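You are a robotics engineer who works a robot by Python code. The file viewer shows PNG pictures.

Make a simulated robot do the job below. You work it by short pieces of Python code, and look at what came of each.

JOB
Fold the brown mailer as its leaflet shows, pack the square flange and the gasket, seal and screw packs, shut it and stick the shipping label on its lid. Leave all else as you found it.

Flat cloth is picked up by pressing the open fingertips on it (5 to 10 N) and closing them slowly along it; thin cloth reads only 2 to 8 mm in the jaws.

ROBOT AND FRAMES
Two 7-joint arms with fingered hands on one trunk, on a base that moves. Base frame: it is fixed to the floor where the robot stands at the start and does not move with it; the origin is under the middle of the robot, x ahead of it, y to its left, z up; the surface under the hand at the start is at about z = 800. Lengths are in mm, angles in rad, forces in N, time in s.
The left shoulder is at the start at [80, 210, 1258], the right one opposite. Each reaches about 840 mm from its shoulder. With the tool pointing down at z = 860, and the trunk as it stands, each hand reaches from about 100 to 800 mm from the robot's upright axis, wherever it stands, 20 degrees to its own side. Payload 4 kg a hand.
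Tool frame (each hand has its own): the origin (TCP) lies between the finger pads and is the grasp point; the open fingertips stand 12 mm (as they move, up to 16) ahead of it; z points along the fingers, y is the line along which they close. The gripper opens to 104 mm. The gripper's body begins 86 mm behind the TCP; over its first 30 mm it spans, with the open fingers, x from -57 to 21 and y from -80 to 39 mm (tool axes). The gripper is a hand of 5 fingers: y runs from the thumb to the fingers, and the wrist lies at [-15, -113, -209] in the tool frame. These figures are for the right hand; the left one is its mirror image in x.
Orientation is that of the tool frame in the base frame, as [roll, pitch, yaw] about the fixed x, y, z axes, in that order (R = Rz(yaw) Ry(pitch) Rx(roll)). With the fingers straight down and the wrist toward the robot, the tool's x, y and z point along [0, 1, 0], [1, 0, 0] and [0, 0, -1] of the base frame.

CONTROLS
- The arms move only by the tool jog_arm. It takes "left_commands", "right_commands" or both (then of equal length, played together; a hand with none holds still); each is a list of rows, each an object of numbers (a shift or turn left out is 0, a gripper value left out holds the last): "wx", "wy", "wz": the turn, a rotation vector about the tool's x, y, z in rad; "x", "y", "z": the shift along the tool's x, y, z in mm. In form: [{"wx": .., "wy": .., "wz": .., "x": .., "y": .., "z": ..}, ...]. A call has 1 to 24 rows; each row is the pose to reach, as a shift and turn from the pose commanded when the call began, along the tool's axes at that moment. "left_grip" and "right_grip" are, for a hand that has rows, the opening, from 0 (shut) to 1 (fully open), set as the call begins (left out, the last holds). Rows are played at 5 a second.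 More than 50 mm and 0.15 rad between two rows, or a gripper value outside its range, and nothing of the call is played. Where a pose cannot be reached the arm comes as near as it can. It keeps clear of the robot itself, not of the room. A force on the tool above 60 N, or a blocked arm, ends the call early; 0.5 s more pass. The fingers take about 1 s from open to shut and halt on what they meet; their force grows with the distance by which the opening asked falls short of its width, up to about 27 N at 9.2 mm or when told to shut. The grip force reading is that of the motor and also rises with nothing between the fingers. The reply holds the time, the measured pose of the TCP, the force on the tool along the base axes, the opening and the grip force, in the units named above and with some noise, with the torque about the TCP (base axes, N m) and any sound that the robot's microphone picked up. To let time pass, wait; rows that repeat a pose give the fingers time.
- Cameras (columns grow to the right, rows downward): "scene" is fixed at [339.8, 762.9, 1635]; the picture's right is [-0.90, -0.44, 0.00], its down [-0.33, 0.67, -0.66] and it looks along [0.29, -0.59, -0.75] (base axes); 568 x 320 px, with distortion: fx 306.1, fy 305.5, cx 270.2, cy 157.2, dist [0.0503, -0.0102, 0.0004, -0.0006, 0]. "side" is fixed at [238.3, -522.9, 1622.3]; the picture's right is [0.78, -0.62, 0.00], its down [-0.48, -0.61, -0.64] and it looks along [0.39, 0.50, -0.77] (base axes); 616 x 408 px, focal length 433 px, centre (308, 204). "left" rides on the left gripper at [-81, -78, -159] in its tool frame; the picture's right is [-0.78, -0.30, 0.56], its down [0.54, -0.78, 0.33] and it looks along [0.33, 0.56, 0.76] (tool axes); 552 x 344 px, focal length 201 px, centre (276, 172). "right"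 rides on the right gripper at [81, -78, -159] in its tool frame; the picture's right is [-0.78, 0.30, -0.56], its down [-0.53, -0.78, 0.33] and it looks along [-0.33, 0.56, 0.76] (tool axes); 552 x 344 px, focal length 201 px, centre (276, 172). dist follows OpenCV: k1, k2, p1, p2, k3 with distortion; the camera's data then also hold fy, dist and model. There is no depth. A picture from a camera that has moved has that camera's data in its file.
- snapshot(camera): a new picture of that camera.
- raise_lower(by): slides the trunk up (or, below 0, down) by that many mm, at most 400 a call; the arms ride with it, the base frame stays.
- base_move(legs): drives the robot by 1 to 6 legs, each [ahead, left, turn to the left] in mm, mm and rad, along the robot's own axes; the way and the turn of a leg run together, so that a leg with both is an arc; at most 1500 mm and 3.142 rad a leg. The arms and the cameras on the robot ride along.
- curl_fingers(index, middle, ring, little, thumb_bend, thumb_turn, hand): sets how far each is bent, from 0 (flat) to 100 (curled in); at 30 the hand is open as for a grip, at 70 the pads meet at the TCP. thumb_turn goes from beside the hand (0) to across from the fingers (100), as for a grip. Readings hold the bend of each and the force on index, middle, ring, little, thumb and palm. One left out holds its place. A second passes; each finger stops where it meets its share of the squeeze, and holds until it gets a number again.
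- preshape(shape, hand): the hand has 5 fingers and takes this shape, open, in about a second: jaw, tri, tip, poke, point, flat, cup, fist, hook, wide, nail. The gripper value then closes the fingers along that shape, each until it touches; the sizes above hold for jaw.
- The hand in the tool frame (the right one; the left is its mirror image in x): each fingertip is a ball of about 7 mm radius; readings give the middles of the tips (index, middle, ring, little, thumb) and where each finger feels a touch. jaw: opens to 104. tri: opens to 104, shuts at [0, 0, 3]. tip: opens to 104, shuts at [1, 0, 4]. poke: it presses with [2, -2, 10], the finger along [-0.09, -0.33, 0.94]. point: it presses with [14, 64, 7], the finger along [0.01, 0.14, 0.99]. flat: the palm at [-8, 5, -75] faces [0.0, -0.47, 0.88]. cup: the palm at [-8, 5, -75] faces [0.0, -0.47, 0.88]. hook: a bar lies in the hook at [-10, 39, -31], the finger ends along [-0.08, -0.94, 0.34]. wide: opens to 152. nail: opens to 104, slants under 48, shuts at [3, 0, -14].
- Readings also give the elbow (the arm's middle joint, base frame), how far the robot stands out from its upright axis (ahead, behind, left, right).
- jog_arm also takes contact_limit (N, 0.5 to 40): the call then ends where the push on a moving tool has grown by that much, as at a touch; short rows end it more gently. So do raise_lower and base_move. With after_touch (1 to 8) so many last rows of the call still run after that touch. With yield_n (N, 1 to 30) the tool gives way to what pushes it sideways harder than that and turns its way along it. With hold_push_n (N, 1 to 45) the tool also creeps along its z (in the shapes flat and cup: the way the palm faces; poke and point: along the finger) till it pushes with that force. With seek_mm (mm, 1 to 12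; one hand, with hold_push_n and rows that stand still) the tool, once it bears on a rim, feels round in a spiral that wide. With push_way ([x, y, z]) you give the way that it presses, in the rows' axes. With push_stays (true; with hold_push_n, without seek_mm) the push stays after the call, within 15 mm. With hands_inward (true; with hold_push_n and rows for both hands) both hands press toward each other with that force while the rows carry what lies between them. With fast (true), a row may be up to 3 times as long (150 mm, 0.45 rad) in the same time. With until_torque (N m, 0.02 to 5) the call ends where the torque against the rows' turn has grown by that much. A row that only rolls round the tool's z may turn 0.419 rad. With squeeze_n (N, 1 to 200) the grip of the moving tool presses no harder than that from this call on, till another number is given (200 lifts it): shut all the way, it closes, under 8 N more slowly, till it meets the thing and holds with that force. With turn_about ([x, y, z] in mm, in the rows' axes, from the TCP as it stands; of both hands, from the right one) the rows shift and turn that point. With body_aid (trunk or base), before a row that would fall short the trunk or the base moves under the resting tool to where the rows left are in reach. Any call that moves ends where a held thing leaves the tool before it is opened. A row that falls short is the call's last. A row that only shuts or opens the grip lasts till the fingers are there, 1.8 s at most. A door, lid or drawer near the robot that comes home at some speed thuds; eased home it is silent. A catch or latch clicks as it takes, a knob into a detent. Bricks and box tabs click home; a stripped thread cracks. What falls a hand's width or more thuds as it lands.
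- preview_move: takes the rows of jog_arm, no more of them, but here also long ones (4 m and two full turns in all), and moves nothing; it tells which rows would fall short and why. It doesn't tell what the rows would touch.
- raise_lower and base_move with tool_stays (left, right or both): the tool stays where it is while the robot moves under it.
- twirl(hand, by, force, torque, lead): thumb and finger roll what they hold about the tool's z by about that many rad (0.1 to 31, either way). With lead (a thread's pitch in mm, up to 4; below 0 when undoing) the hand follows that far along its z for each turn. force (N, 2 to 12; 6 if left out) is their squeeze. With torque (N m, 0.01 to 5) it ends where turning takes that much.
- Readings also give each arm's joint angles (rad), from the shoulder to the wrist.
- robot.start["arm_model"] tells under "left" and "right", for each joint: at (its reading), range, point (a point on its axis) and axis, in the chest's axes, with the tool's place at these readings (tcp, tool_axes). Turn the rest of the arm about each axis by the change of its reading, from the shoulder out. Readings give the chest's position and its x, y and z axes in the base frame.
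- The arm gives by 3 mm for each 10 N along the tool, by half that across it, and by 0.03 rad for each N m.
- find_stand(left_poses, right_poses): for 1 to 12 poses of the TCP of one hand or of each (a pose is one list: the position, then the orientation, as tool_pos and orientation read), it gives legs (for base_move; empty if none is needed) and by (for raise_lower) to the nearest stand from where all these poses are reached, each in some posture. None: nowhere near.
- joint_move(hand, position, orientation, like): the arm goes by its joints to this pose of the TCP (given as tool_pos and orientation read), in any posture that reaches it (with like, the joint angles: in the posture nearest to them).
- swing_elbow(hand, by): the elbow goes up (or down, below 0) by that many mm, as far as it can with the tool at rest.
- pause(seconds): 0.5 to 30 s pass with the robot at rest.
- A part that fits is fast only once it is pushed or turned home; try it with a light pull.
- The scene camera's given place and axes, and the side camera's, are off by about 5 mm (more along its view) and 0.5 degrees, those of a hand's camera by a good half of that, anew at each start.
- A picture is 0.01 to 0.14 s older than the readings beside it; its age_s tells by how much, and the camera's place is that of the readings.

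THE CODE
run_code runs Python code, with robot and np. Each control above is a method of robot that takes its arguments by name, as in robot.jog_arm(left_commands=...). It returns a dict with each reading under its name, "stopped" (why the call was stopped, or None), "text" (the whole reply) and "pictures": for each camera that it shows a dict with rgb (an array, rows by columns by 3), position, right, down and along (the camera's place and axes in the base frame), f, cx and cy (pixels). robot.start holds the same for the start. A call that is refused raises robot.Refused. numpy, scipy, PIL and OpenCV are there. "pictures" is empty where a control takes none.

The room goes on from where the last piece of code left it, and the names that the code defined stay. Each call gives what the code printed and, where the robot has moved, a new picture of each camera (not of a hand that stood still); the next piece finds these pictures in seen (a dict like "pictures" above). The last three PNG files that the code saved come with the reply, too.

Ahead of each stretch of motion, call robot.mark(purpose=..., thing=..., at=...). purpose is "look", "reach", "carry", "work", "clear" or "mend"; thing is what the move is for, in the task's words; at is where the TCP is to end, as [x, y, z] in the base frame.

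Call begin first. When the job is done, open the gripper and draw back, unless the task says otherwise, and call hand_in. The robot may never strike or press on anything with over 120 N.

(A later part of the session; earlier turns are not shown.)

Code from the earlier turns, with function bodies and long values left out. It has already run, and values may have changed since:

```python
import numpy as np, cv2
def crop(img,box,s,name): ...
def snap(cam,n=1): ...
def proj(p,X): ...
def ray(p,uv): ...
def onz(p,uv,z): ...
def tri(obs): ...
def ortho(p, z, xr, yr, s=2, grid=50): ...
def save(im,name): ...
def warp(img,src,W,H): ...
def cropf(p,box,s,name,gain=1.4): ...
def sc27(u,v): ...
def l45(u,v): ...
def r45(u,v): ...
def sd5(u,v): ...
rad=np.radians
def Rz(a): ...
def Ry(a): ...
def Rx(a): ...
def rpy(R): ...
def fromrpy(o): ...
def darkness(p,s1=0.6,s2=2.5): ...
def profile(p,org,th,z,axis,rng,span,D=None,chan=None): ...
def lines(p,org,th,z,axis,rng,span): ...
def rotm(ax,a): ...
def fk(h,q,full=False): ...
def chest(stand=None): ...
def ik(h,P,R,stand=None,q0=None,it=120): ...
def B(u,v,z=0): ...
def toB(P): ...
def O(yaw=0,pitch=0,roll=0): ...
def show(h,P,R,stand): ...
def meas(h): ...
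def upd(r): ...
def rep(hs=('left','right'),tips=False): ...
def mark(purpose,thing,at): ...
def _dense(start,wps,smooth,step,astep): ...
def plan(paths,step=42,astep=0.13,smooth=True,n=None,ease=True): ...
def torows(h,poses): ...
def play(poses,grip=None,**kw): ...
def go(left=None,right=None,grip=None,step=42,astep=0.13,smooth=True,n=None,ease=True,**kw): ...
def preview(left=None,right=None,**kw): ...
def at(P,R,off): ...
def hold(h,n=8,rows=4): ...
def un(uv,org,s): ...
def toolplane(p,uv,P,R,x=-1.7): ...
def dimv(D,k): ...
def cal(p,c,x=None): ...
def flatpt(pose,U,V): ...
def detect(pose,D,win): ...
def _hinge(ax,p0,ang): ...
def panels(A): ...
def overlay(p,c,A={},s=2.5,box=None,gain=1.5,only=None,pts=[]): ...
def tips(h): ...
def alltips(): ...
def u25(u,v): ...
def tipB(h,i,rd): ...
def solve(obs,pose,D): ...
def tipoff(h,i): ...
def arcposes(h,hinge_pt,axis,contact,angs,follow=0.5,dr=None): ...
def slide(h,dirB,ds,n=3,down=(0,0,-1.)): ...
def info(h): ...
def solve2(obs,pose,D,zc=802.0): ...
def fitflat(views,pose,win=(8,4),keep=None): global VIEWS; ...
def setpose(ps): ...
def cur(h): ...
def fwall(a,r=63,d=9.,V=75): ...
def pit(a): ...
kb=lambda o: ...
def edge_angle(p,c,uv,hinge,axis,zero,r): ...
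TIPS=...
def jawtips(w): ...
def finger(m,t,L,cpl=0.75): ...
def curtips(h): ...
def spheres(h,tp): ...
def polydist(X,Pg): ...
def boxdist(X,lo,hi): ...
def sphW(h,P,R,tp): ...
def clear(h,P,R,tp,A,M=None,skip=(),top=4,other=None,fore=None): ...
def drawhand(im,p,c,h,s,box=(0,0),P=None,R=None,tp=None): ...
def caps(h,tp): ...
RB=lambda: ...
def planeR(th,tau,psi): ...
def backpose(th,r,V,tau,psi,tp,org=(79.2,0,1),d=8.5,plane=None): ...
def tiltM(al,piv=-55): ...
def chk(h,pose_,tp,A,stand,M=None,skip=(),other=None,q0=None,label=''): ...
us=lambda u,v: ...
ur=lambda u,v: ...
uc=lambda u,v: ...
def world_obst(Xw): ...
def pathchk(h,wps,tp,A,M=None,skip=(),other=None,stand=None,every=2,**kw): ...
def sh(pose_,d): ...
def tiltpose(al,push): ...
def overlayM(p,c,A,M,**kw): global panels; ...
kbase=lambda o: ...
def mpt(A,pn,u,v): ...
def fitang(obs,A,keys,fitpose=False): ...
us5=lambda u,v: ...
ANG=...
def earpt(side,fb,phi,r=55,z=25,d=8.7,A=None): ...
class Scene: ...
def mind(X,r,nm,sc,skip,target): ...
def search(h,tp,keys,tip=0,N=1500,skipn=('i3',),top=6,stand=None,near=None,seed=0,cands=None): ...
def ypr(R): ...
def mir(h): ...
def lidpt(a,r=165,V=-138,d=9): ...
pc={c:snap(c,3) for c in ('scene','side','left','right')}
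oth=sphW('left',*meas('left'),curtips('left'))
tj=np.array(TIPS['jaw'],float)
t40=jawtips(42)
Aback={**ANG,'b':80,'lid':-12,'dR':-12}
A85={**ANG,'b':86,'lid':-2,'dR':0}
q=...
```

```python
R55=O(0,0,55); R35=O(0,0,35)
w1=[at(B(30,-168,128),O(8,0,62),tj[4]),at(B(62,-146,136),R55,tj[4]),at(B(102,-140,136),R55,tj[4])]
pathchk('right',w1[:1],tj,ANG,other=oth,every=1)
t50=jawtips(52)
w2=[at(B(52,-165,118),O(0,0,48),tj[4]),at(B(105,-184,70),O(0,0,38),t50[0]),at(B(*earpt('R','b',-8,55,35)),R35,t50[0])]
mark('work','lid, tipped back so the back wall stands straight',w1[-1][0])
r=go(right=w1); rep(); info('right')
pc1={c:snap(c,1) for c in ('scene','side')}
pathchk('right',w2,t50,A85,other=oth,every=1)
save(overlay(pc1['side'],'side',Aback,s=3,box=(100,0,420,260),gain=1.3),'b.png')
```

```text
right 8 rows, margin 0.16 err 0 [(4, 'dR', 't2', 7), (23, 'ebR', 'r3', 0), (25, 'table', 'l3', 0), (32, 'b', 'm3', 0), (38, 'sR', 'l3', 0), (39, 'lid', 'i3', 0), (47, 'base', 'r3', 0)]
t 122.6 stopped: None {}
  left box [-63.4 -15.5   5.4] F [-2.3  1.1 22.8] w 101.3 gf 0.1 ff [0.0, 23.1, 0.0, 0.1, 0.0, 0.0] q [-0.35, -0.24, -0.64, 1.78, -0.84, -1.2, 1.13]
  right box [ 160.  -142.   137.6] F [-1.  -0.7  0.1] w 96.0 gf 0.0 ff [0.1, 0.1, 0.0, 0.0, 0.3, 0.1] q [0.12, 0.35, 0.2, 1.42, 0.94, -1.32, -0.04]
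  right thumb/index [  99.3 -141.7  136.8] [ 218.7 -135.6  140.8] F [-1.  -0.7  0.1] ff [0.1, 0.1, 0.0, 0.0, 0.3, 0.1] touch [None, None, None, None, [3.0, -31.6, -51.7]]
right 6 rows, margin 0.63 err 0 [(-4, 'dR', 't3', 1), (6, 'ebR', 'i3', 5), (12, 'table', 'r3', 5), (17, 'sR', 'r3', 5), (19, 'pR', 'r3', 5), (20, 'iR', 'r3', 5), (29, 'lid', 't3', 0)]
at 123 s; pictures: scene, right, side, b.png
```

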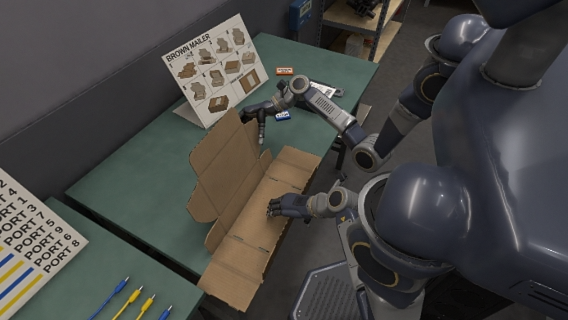

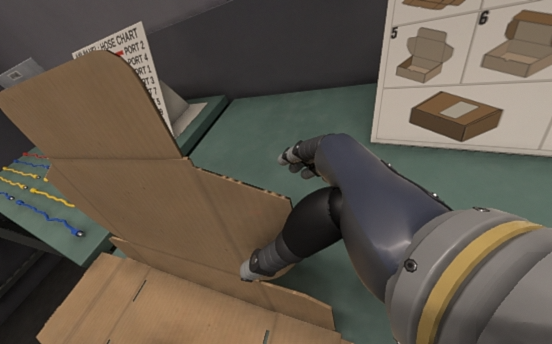

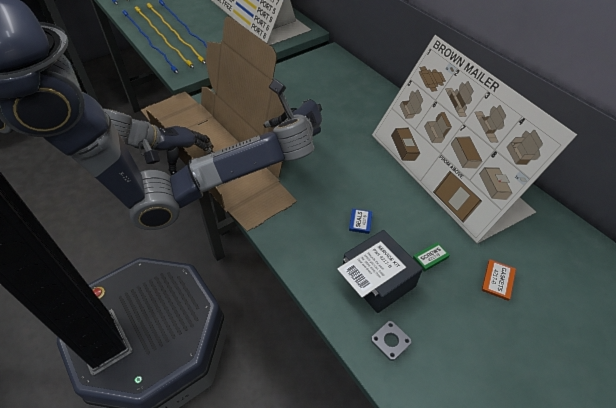

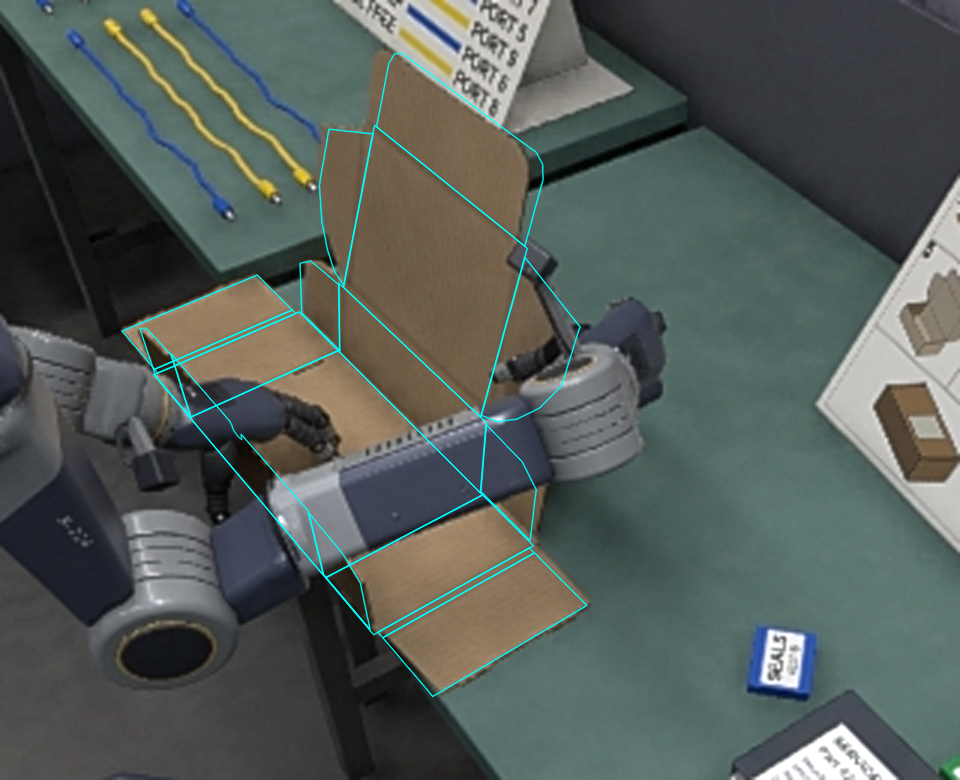

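```python
t44=jawtips(44)
w2=[at(B(48,-168,122),O(0,0,50),t44[4]),at(B(104,-186,76),O(0,0,39),t44[0]),at(B(*earpt('R','b',-9,55,35)),R35,t44[0])]
pathchk('right',w2,t44,A85,other=oth,every=1)
mark('reach','right back ear',w2[-1][0])
r=go(right=w2,grip={'right':0.42}); rep(tips=True)
pc={c:snap(c,2) for c in ('scene','side','left','right')}
save(overlay(pc['side'],'side',A85,s=3,box=(100,0,420,260),gain=1.3),'b.png')
save(overlay(pc['scene'],'scene',A85,s=4,box=(160,80,380,320),gain=1.3),'a.png')
save(np.vstack([overlay(pc['left'],'left',A85,s=1.8,gain=1.3),overlay(pc['right'],'right',A85,s=1.8,gain=1.3)]),'c.png')
```

```text
right 6 rows, margin 0.59 err 0 [(-4, 'dR', 't1', 0), (6, 'ebR', 'i3', 5), (12, 'table', 'r3', 5), (17, 'sR', 'r3', 5), (20, 'pR', 'r3', 5), (21, 'iR', 'r3', 5), (26, 'lid', 't3', 0)]
t 124.6 stopped: None {}
  left box [-63.5 -15.5   5.5] F [-1.3  0.3 22.7] w 101.3 gf 0.1 ff [0.1, 22.8, 0.0, 0.1, 0.0, 0.0] q [-0.35, -0.24, -0.64, 1.78, -0.84, -1.19, 1.13]
    tips tool [[-5.9, 57.6, 3.4], [11.1, 58.6, 3.6], [28.0, 59.1, 0.1], [43.1, 57.1, -19.2], [0.3, -59.0, 1.6]] 
    tips box [[-6.0, -21.4, 10.6], [-5.0, -4.4, 10.6], [-5.0, 12.5, 14.2], [-9.8, 27.5, 33.0], [-121.6, -15.2, -4.8]]
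  right box [  69.  -181.3   34.7] F [-1.1 -0.3 -0.4] w 43.7 gf 0.1 ff [0.1, 0.0, 0.1, 0.0, 0.0, 0.0] q [0.15, 0.02, 0.19, 1.62, 0.75, -1.21, -0.27]
    tips tool [[5.5, 28.1, 4.1], [-11.4, 28.7, 3.9], [-26.9, 29.6, 0.6], [-42.2, 32.3, -10.8], [0.6, -29.2, 2.9]] 
    tips box [[97.1, -174.6, 34.5], [97.6, -188.5, 25.0], [98.5, -203.1, 18.8], [101.1, -222.2, 19.3], [39.8, -179.0, 32.7]]
at 125 s; pictures: scene, right, side, b.png, a.png, c.png
```

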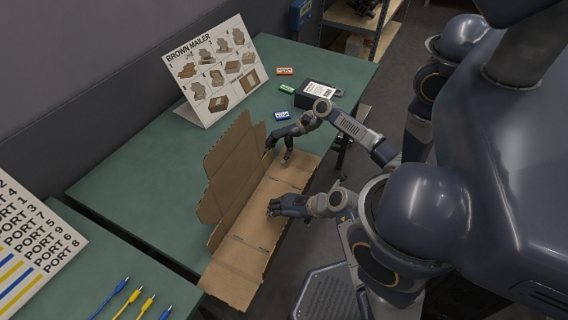

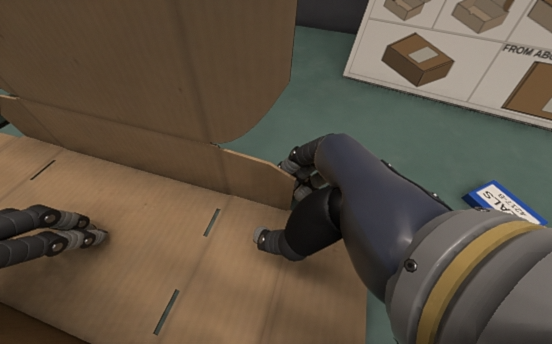

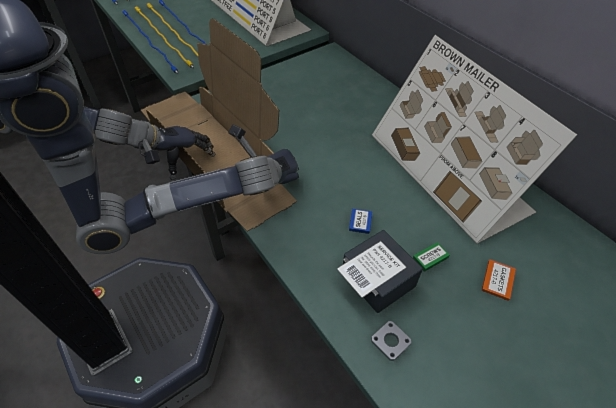

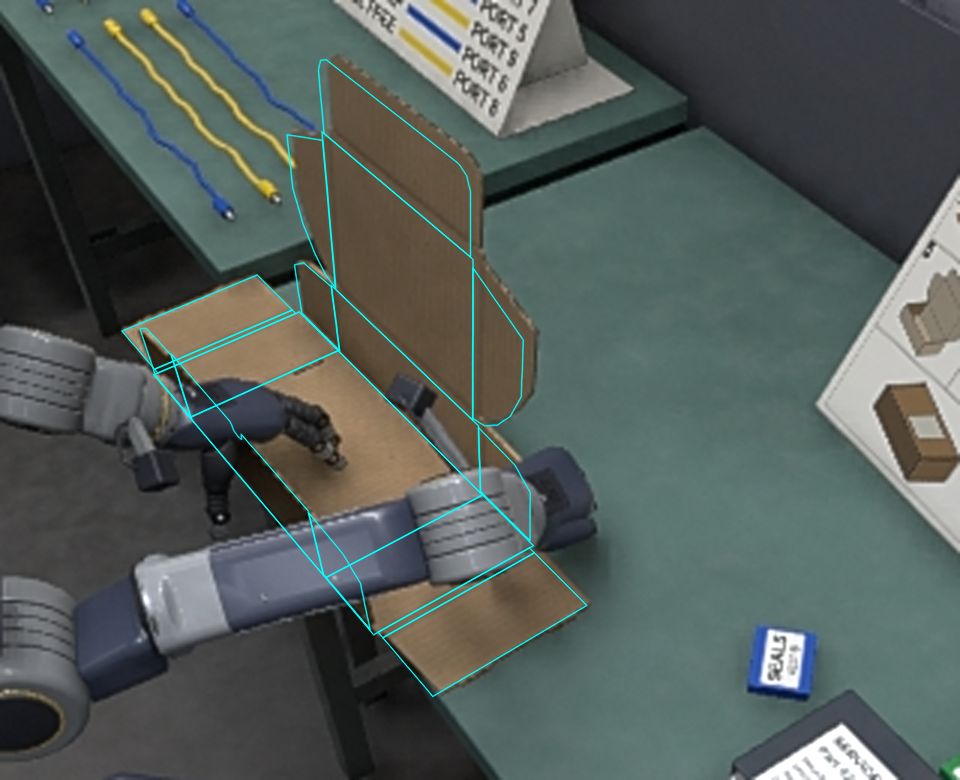

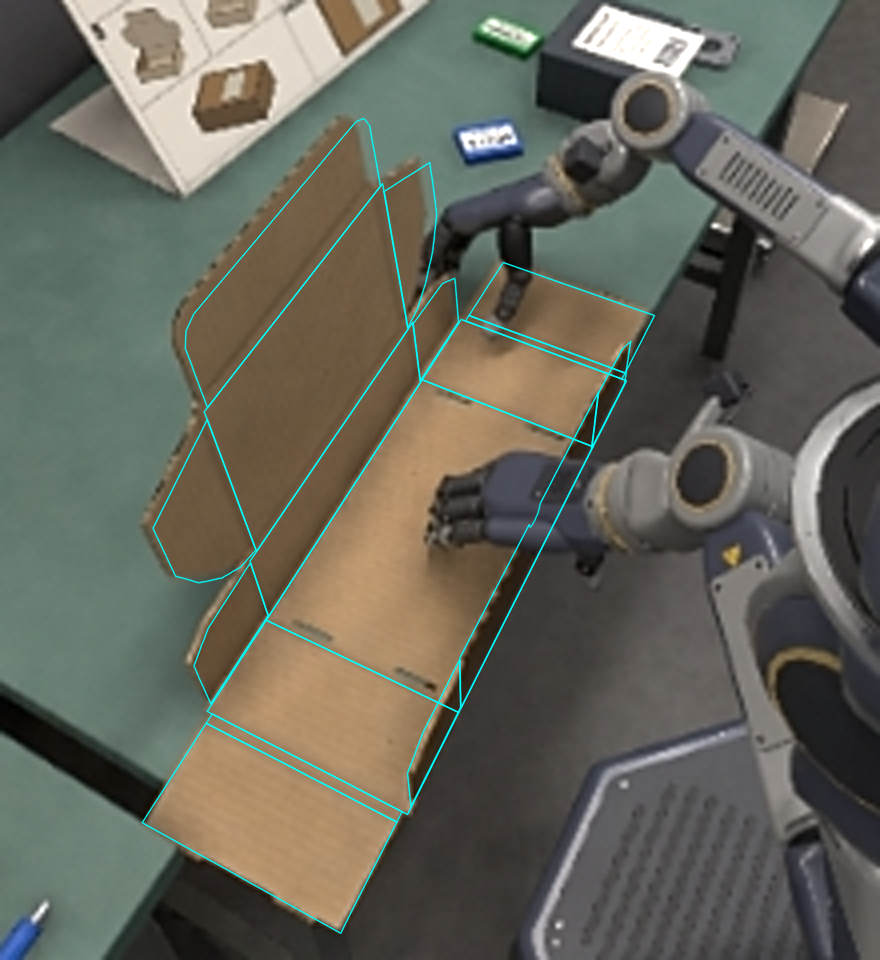

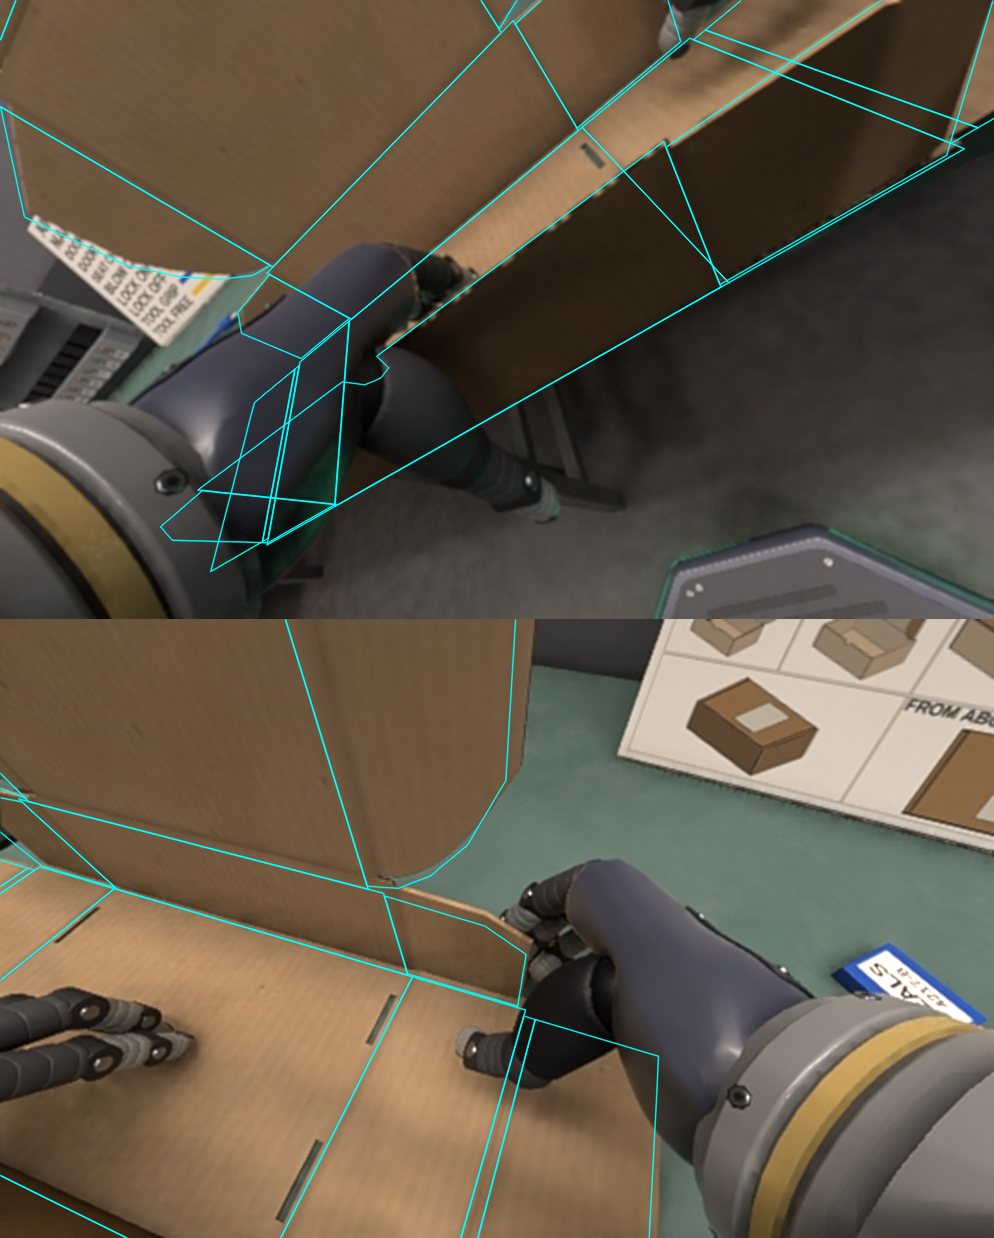

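```python
ANG.update(b=83,lid=-1,dR=0)
t44=curtips('right')
w=[at(B(*earpt('R','b',p,55,35)),R35,t44[0]) for p in (5,25,50,75,100,118,130)]
pathchk('right',w,t44,lambda f:{**ANG,'b':88,'ebR':max(0,-9+139*f)},skip=('i3',),other=oth,every=1,step=20)
mark('work','right back ear',w[-1][0])
r=go(right=w,step=20,contact_limit=None) if False else go(right=w,step=20)
rep(); info('right')
Ax={**ANG,'b':88,'ebR':130}
pc={c:snap(c,2) for c in ('scene','side','left','right')}
save(overlay(pc['side'],'side',Ax,s=3,box=(100,0,420,260),gain=1.3),'b.png')
save(overlay(pc['scene'],'scene',Ax,s=4,box=(160,80,380,320),gain=1.3),'a.png')
save(np.vstack([overlay(pc['left'],'left',Ax,s=1.8,gain=1.3),overlay(pc['right'],'right',Ax,s=1.8,gain=1.3)]),'c.png')
```

```text
right 9 rows, margin 0.70 err 0 [(-6, 'ebR', 'm3', 1), (10, 'base', 'r3', 7), (10, 'iR', 'r3', 1), (10, 'pR', 'r3', 1), (10, 'sR', 'r3', 1), (12, 'table', 'r3', 0), (22, 'efR', 't1', 6)]
t 127.5 stopped: None {}
  left box [-65.8 -15.9   5. ] F [-2.   0.9 22.5] w 101.3 gf 0.2 ff [0.0, 22.8, 0.0, 0.1, 0.1, 0.0] q [-0.35, -0.24, -0.64, 1.78, -0.84, -1.19, 1.13]
  right box [   3.5 -102.5   34.4] F [-1.5 -1.1  1.2] w 43.7 gf 0.1 ff [1.0, 0.0, 0.0, 0.1, 0.0, 0.1] q [0.08, -0.27, 0.0, 1.85, 0.67, -1.0, -0.1]
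  right thumb/index [ -27.1 -100.9   31.8] [ 32.  -95.3  34.6] F [-1.5 -1.1  1.2] ff [1.0, 0.0, 0.0, 0.1, 0.0, 0.1] touch [[10.3, 36.3, 5.8], None, None, None, None]
at 128 s; pictures: scene, right, side, b.png, a.png, c.png
```

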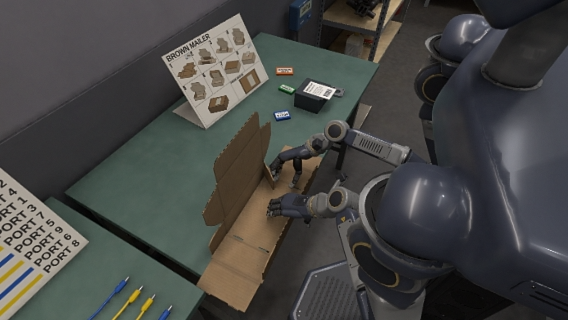

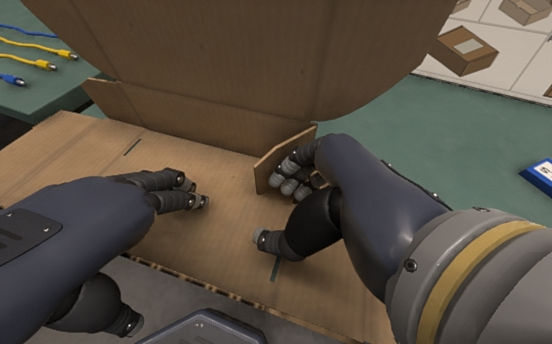

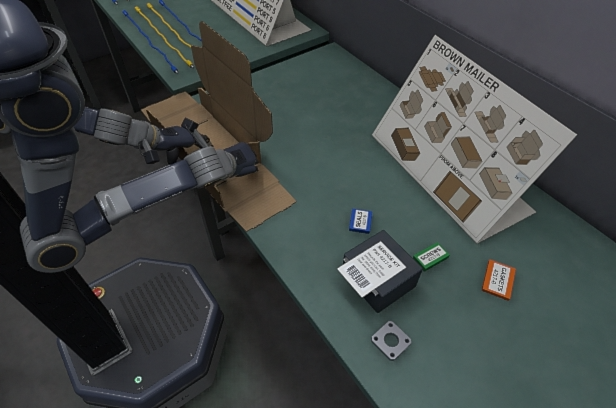

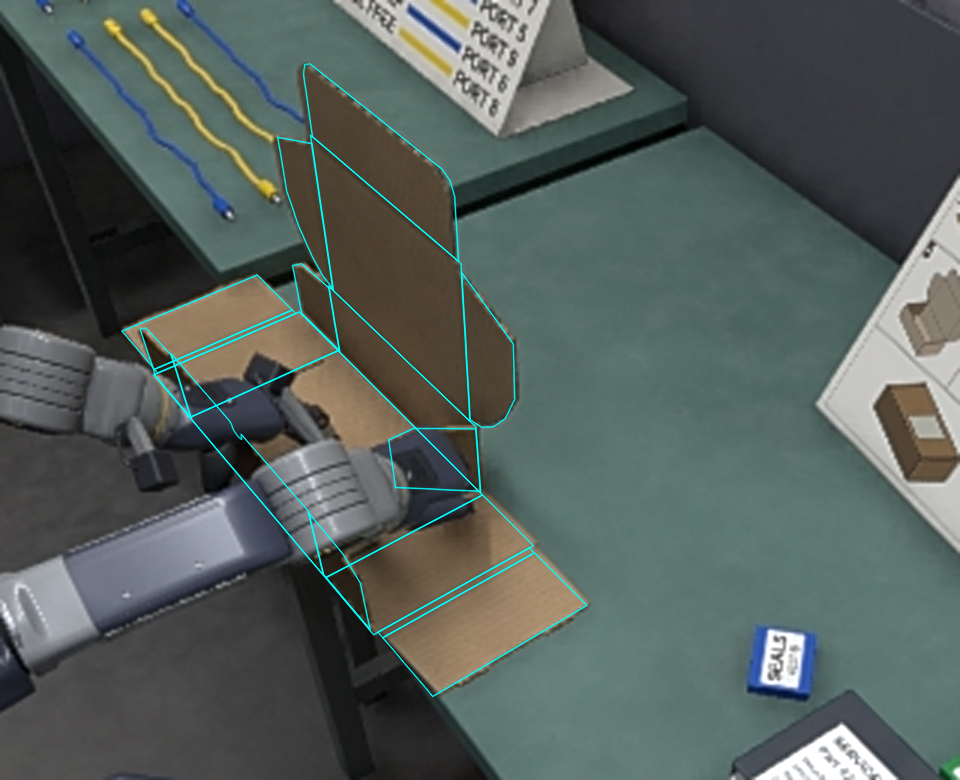

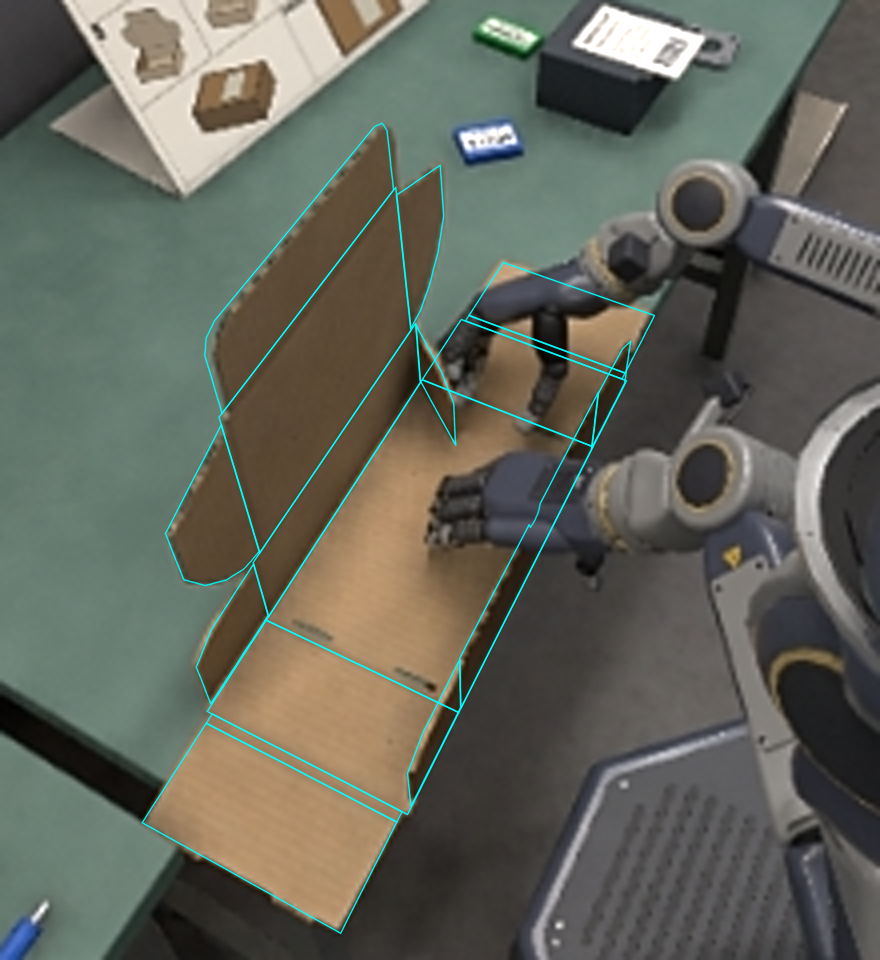

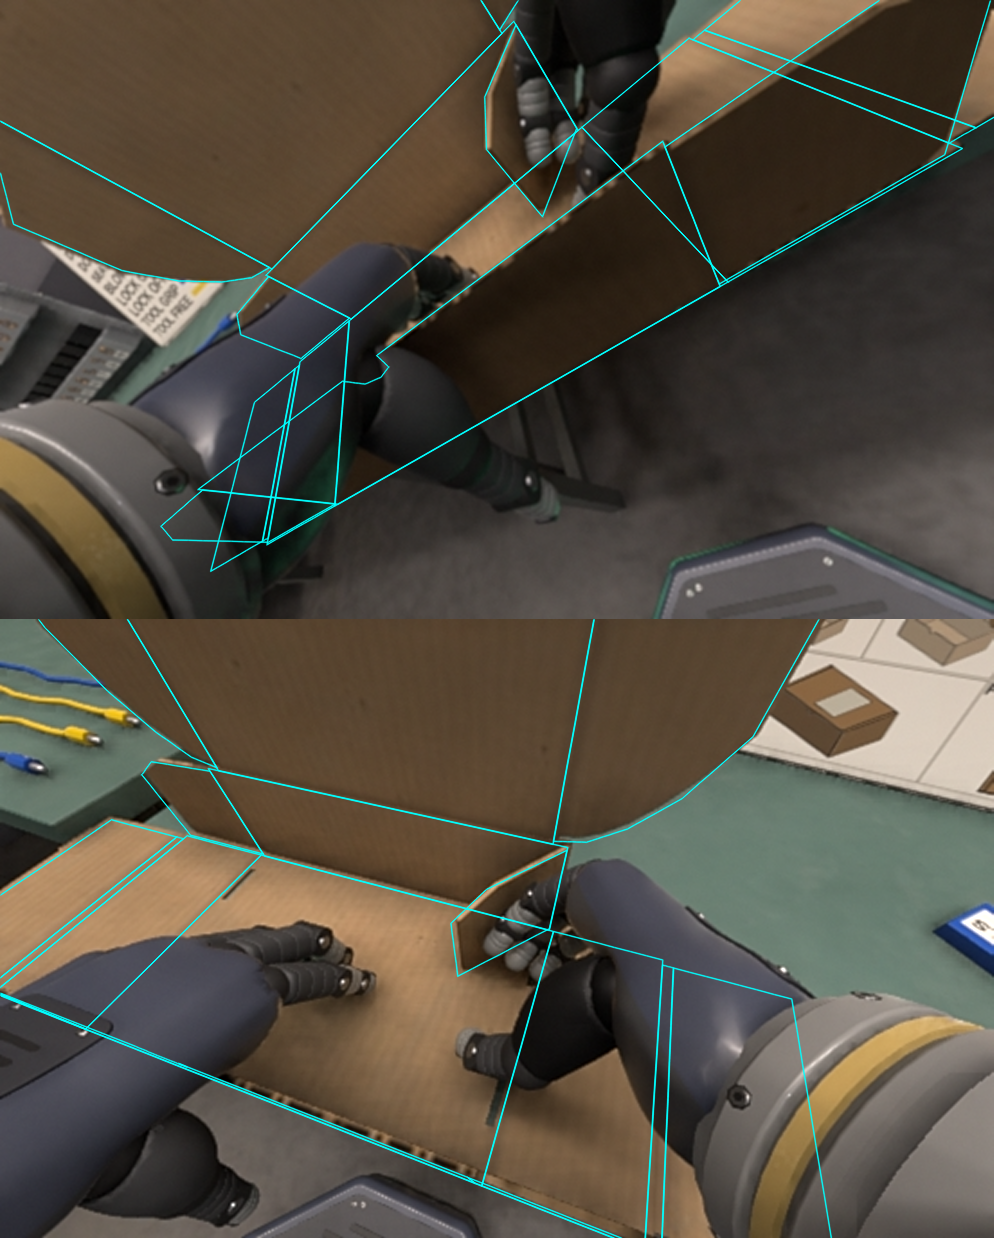

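```python
ANG.update(b=88,lid=-1,ebR=88)
w=[at(B(-32,-165,38),R35,t44[4]),at(B(-58,-212,46),R35,t44[4]),at(B(-92,-212,46),R35,t44[4]),at(B(*earpt('R','f',-16,55,35,9.5)),R35,t44[4])]
pathchk('right',w,t44,ANG,other=oth,every=1,step=30)
w3=[at(B(*earpt('R','f',p,55,35,9.5)),R35,t44[4]) for p in (5,25,50,75,100,118,130)]
for p,ww in zip((5,25,50,75,100,118,130),w3): chk('right',ww,t44,{**ANG,'efR':p},None,other=oth,label=str(p))
```

```text
right 8 rows, margin 0.60 err 0 [(-9, 'ebR', 'i2', 0), (9, 'efR', 't3', 4), (10, 'sR', 'r3', 0), (12, 'iR', 'l3', 7), (12, 'table', 'r3', 0), (13, 'pR', 'r3', 7), (14, 'base', 'r3', 0)]
5 right [ -55. -181.   37.] err 0/0 mg 0.64 [0.1, -0.4, 0.3, 1.9, 0.9, -1.2, -0.4] elb [129. 126. 985.] [(1, 'efR', 't3'), (12, 'iR', 'l3'), (12, 'pR', 'r3'), (12, 'sR', 'r3')]
25 right [ -35. -179.   37.] err 0/0 mg 0.68 [0.1, -0.3, 0.3, 1.9, 0.9, -1.2, -0.4] elb [146. 123. 977.] [(1, 'efR', 't3'), (12, 'iR', 'l3'), (12, 'pR', 'r3'), (12, 'sR', 'r3')]
50 right [ -14. -168.   37.] err 0/0 mg 0.71 [0.1, -0.3, 0.2, 1.9, 0.8, -1.2, -0.3] elb [163. 120. 971.] [(0, 'efR', 't3'), (12, 'iR', 'l3'), (12, 'pR', 'l3'), (12, 'sR', 'r3')]
75 right [   1. -148.   37.] err 0/0 mg 0.73 [0.1, -0.2, 0.2, 1.8, 0.8, -1.1, -0.2] elb [170. 117. 969.] [(0, 'efR', 't3'), (8, 'ebR', 'i3'), (12, 'sR', 'r3'), (14, 'table', 'r3')]
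100 right [   6. -125.   37.] err 0/0 mg 0.72 [0.1, -0.2, 0.1, 1.8, 0.7, -1.1, -0.2] elb [169. 114. 969.] [(-8, 'ebR', 'i3'), (0, 'efR', 't3'), (12, 'sR', 'r3'), (14, 'table', 'r3')]
118 right [   3. -108.   37.] err 0/0 mg 0.71 [0.1, -0.3, 0.0, 1.9, 0.7, -1.0, -0.1] elb [163. 112. 971.] [(-9, 'ebR', 'i1'), (0, 'efR', 't3'), (12, 'base', 'r3'), (12, 'sR', 'r3')]
130 right [ -2. -97.  37.] err 0/0 mg 0.70 [0.1, -0.3, -0.0, 1.9, 0.6, -1.0, -0.1] elb [157. 111. 973.] [(-9, 'ebR', 'm1'), (0, 'efR', 't3'), (12, 'base', 'r3'), (12, 'sR', 'l3')]
at 128 s; pictures: none, as the robot has not moved
```

```python
mark('reach','right front ear',w[-1][0])
r=go(right=w,step=32); rep(); info('right')
Ax={**ANG}
pc={c:snap(c,2) for c in ('scene','side','left','right')}
save(overlay(pc['side'],'side',Ax,s=3,box=(100,0,420,260),gain=1.3),'b.png')
save(overlay(pc['scene'],'scene',Ax,s=4,box=(160,80,380,320),gain=1.3),'a.png')
save(np.vstack([overlay(pc['left'],'left',Ax,s=1.8,gain=1.3),overlay(pc['right'],'right',Ax,s=1.8,gain=1.3)]),'c.png')
```

```text
t 129.6 stopped: None {}
  left box [-65.9 -15.9   5. ] F [-2.8  1.  23.1] w 101.3 gf 0.0 ff [0.1, 22.4, 0.0, 0.0, 0.1, 0.0] q [-0.35, -0.24, -0.64, 1.78, -0.84, -1.19, 1.13]
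  right box [ -75.8 -174.3   37.3] F [-0.   1.1  0.1] w 43.8 gf 0.1 ff [0.1, 0.0, 0.1, 0.0, 0.0, 0.0] q [0.28, -0.46, 0.21, 1.97, 0.92, -1.22, -0.47]
  right thumb/index [-106.4 -172.4   34.9] [ -47.2 -167.2   37.4] F [-0.   1.1  0.1] ff [0.1, 0.0, 0.1, 0.0, 0.0, 0.0] touch None
at 130 s; pictures: scene, right, side, b.png, a.png, c.png
```

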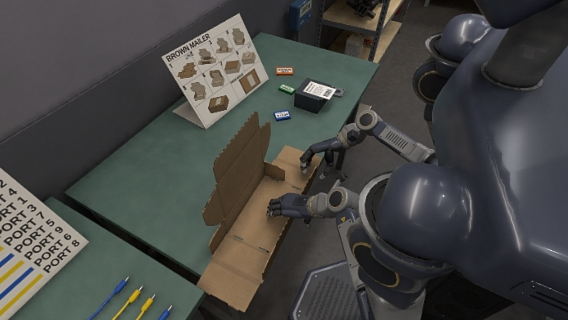

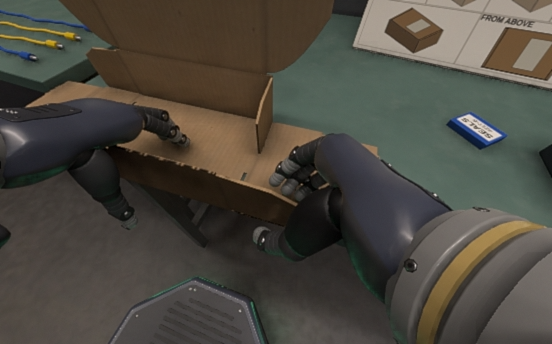

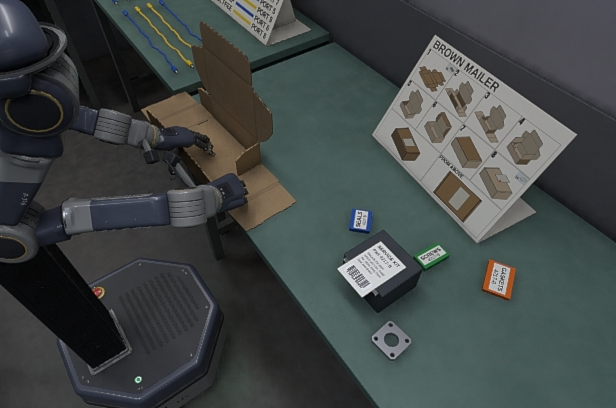

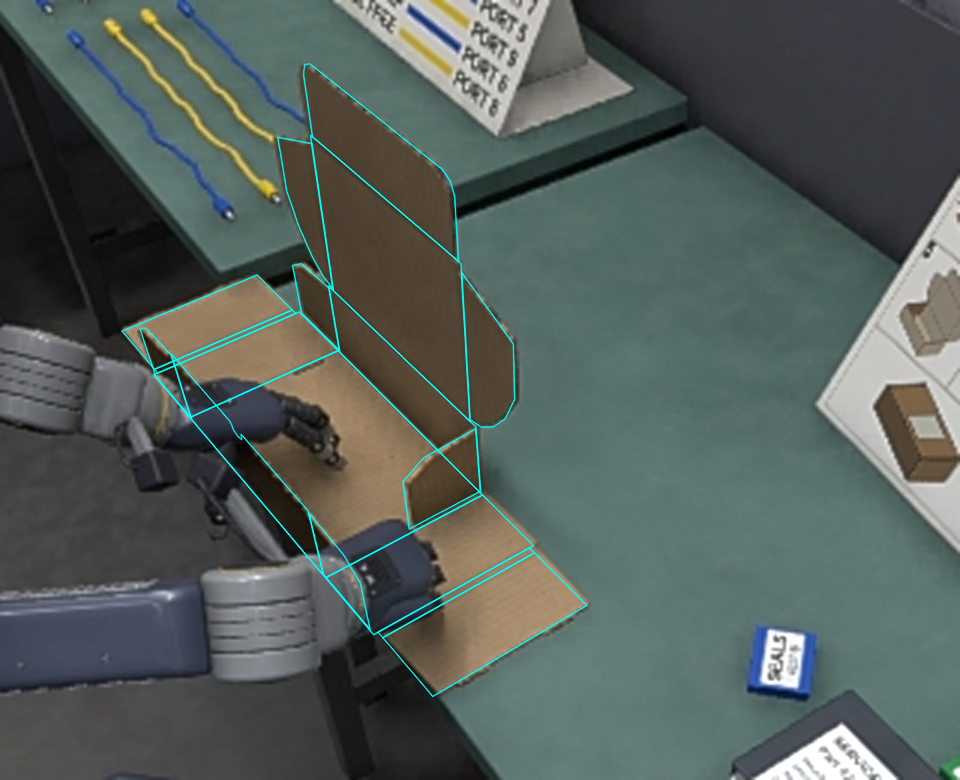

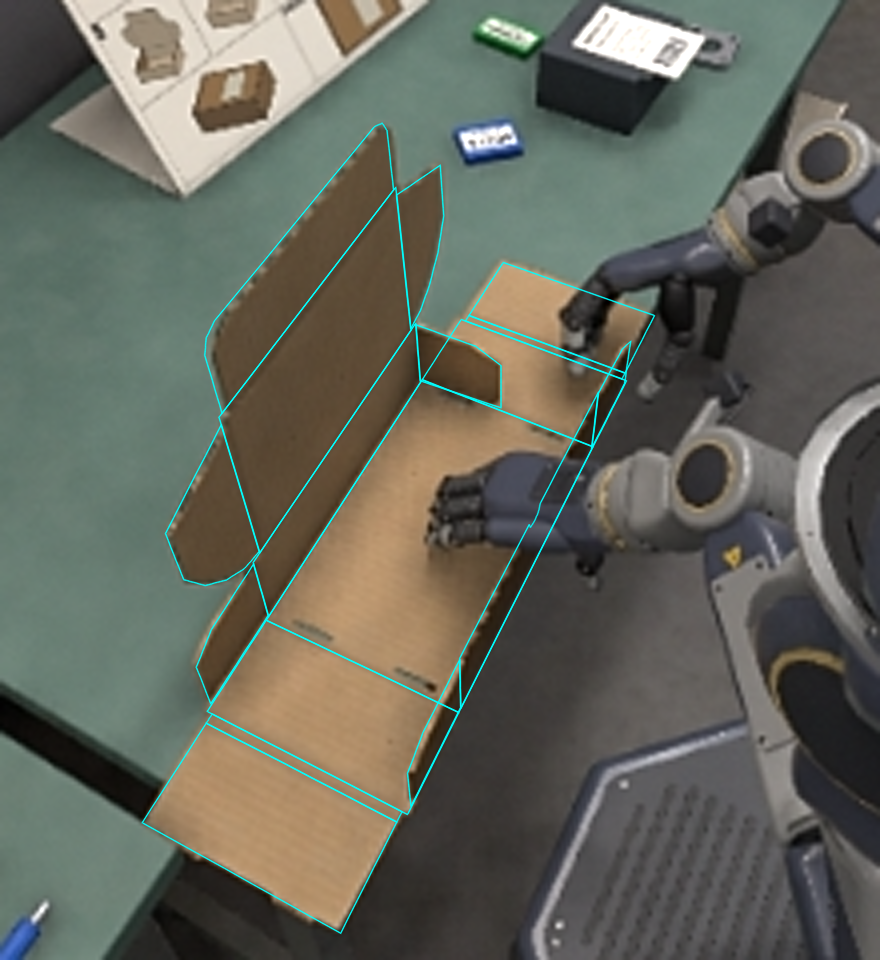

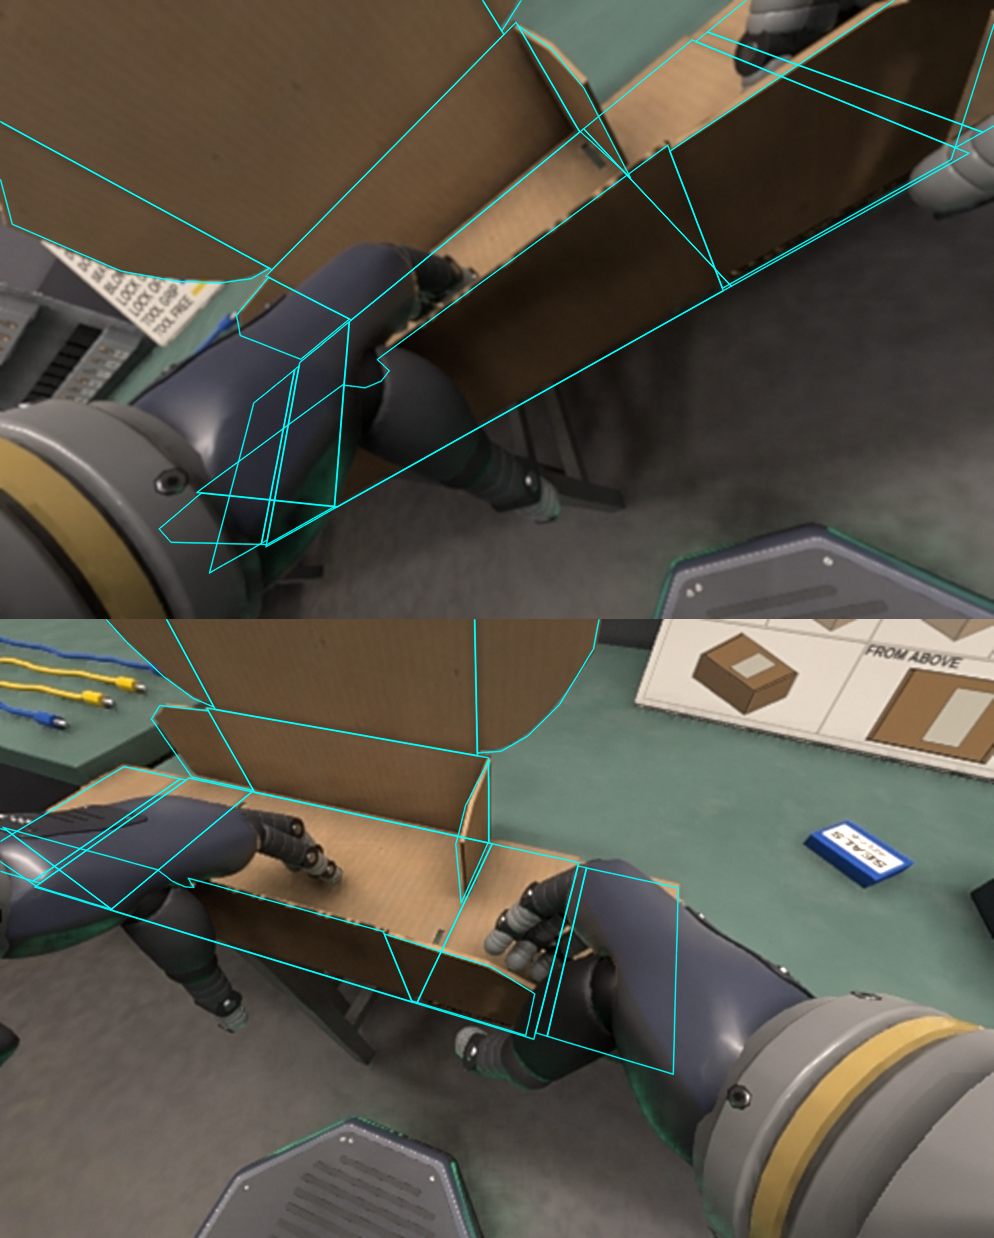

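```python
ANG.update(ebR=86)
def minang(h,pose_,tp,A,key,rng):
    for a in rng:
        c=[x for x in clear(h,*pose_,tp,{**A,key:a},top=30) if x[1]==key][0]
        if c[0]>=0: return a,c
for yaw in (0,10,20):
    print(yaw,[minang('right',at(B(*earpt('R','f',p,55,35,9.5)),O(yaw,0,35),t44[4]),t44,ANG,'ebR',range(86,170,2)) for p in (100,118,130)])
```

```text
0 [(106, (0, 'ebR', 'i3')), (124, (1, 'ebR', 'i3')), (130, (1, 'ebR', 'i3'))]
10 [(118, (1, 'ebR', 'i3')), (130, (0, 'ebR', 'i2')), (136, (1, 'ebR', 'i2'))]
20 [(126, (1, 'ebR', 'i2')), (138, (1, 'ebR', 'i2')), (140, (0, 'ebR', 'i2'))]
at 130 s; pictures: none, as the robot has not moved
```

```python
w3=[at(B(*earpt('R','f',p,55,33,9.5)),R35,t44[4]) for p in (5,25,50,75,100,118,130)]
mark('work','right front ear',w3[-1][0])
r=go(right=w3,step=20); rep(); info('right')
Ax={**ANG,'ebR':130,'efR':130}
pc={c:snap(c,2) for c in ('scene','side','left','right')}
def views(Ax,n=2,sb=(100,0,420,260),cb=(160,80,380,320),hands=('left','right')):
    global pc
    pc={c:snap(c,n) for c in ('scene','side')+tuple(hands)}
    a=overlay(pc['scene'],'scene',Ax,s=840/(cb[3]-cb[1]),box=cb,gain=1.3); b=overlay(pc['side'],'side',Ax,s=840/(sb[3]-sb[1]),box=sb,gain=1.3)
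    h=min(a.shape[0],b.shape[0]); save(np.hstack([a[:h],b[:h]]),'a.png')
    if hands: save(np.vstack([overlay(pc[h],h,Ax,s=1.8,gain=1.3) for h in hands]),'c.png')
views(Ax)
```

```text
t 131.9 stopped: None {}
  left box [-65.6 -16.    5. ] F [-2.7  1.6 23.7] w 101.3 gf 0.2 ff [0.1, 22.8, 0.0, 0.1, 0.0, 0.0] q [-0.35, -0.24, -0.64, 1.78, -0.84, -1.19, 1.13]
  right box [ -1.6 -97.1  35.9] F [-0.3 -1.4  0.2] w 42.5 gf 0.1 ff [0.9, 0.1, 0.1, 0.0, 1.0, 0.0] q [0.14, -0.29, -0.06, 1.87, 0.65, -1.0, -0.1]
  right thumb/index [-30.2 -95.5  33.6] [ 26.9 -90.   36.1] F [-0.3 -1.4  0.2] ff [0.9, 0.1, 0.1, 0.0, 1.0, 0.0] touch [[9.7, 36.2, 6.0], None, None, None, [4.3, -31.0, 12.0]]
at 132 s; pictures: scene, right, side, a.png, c.png
```

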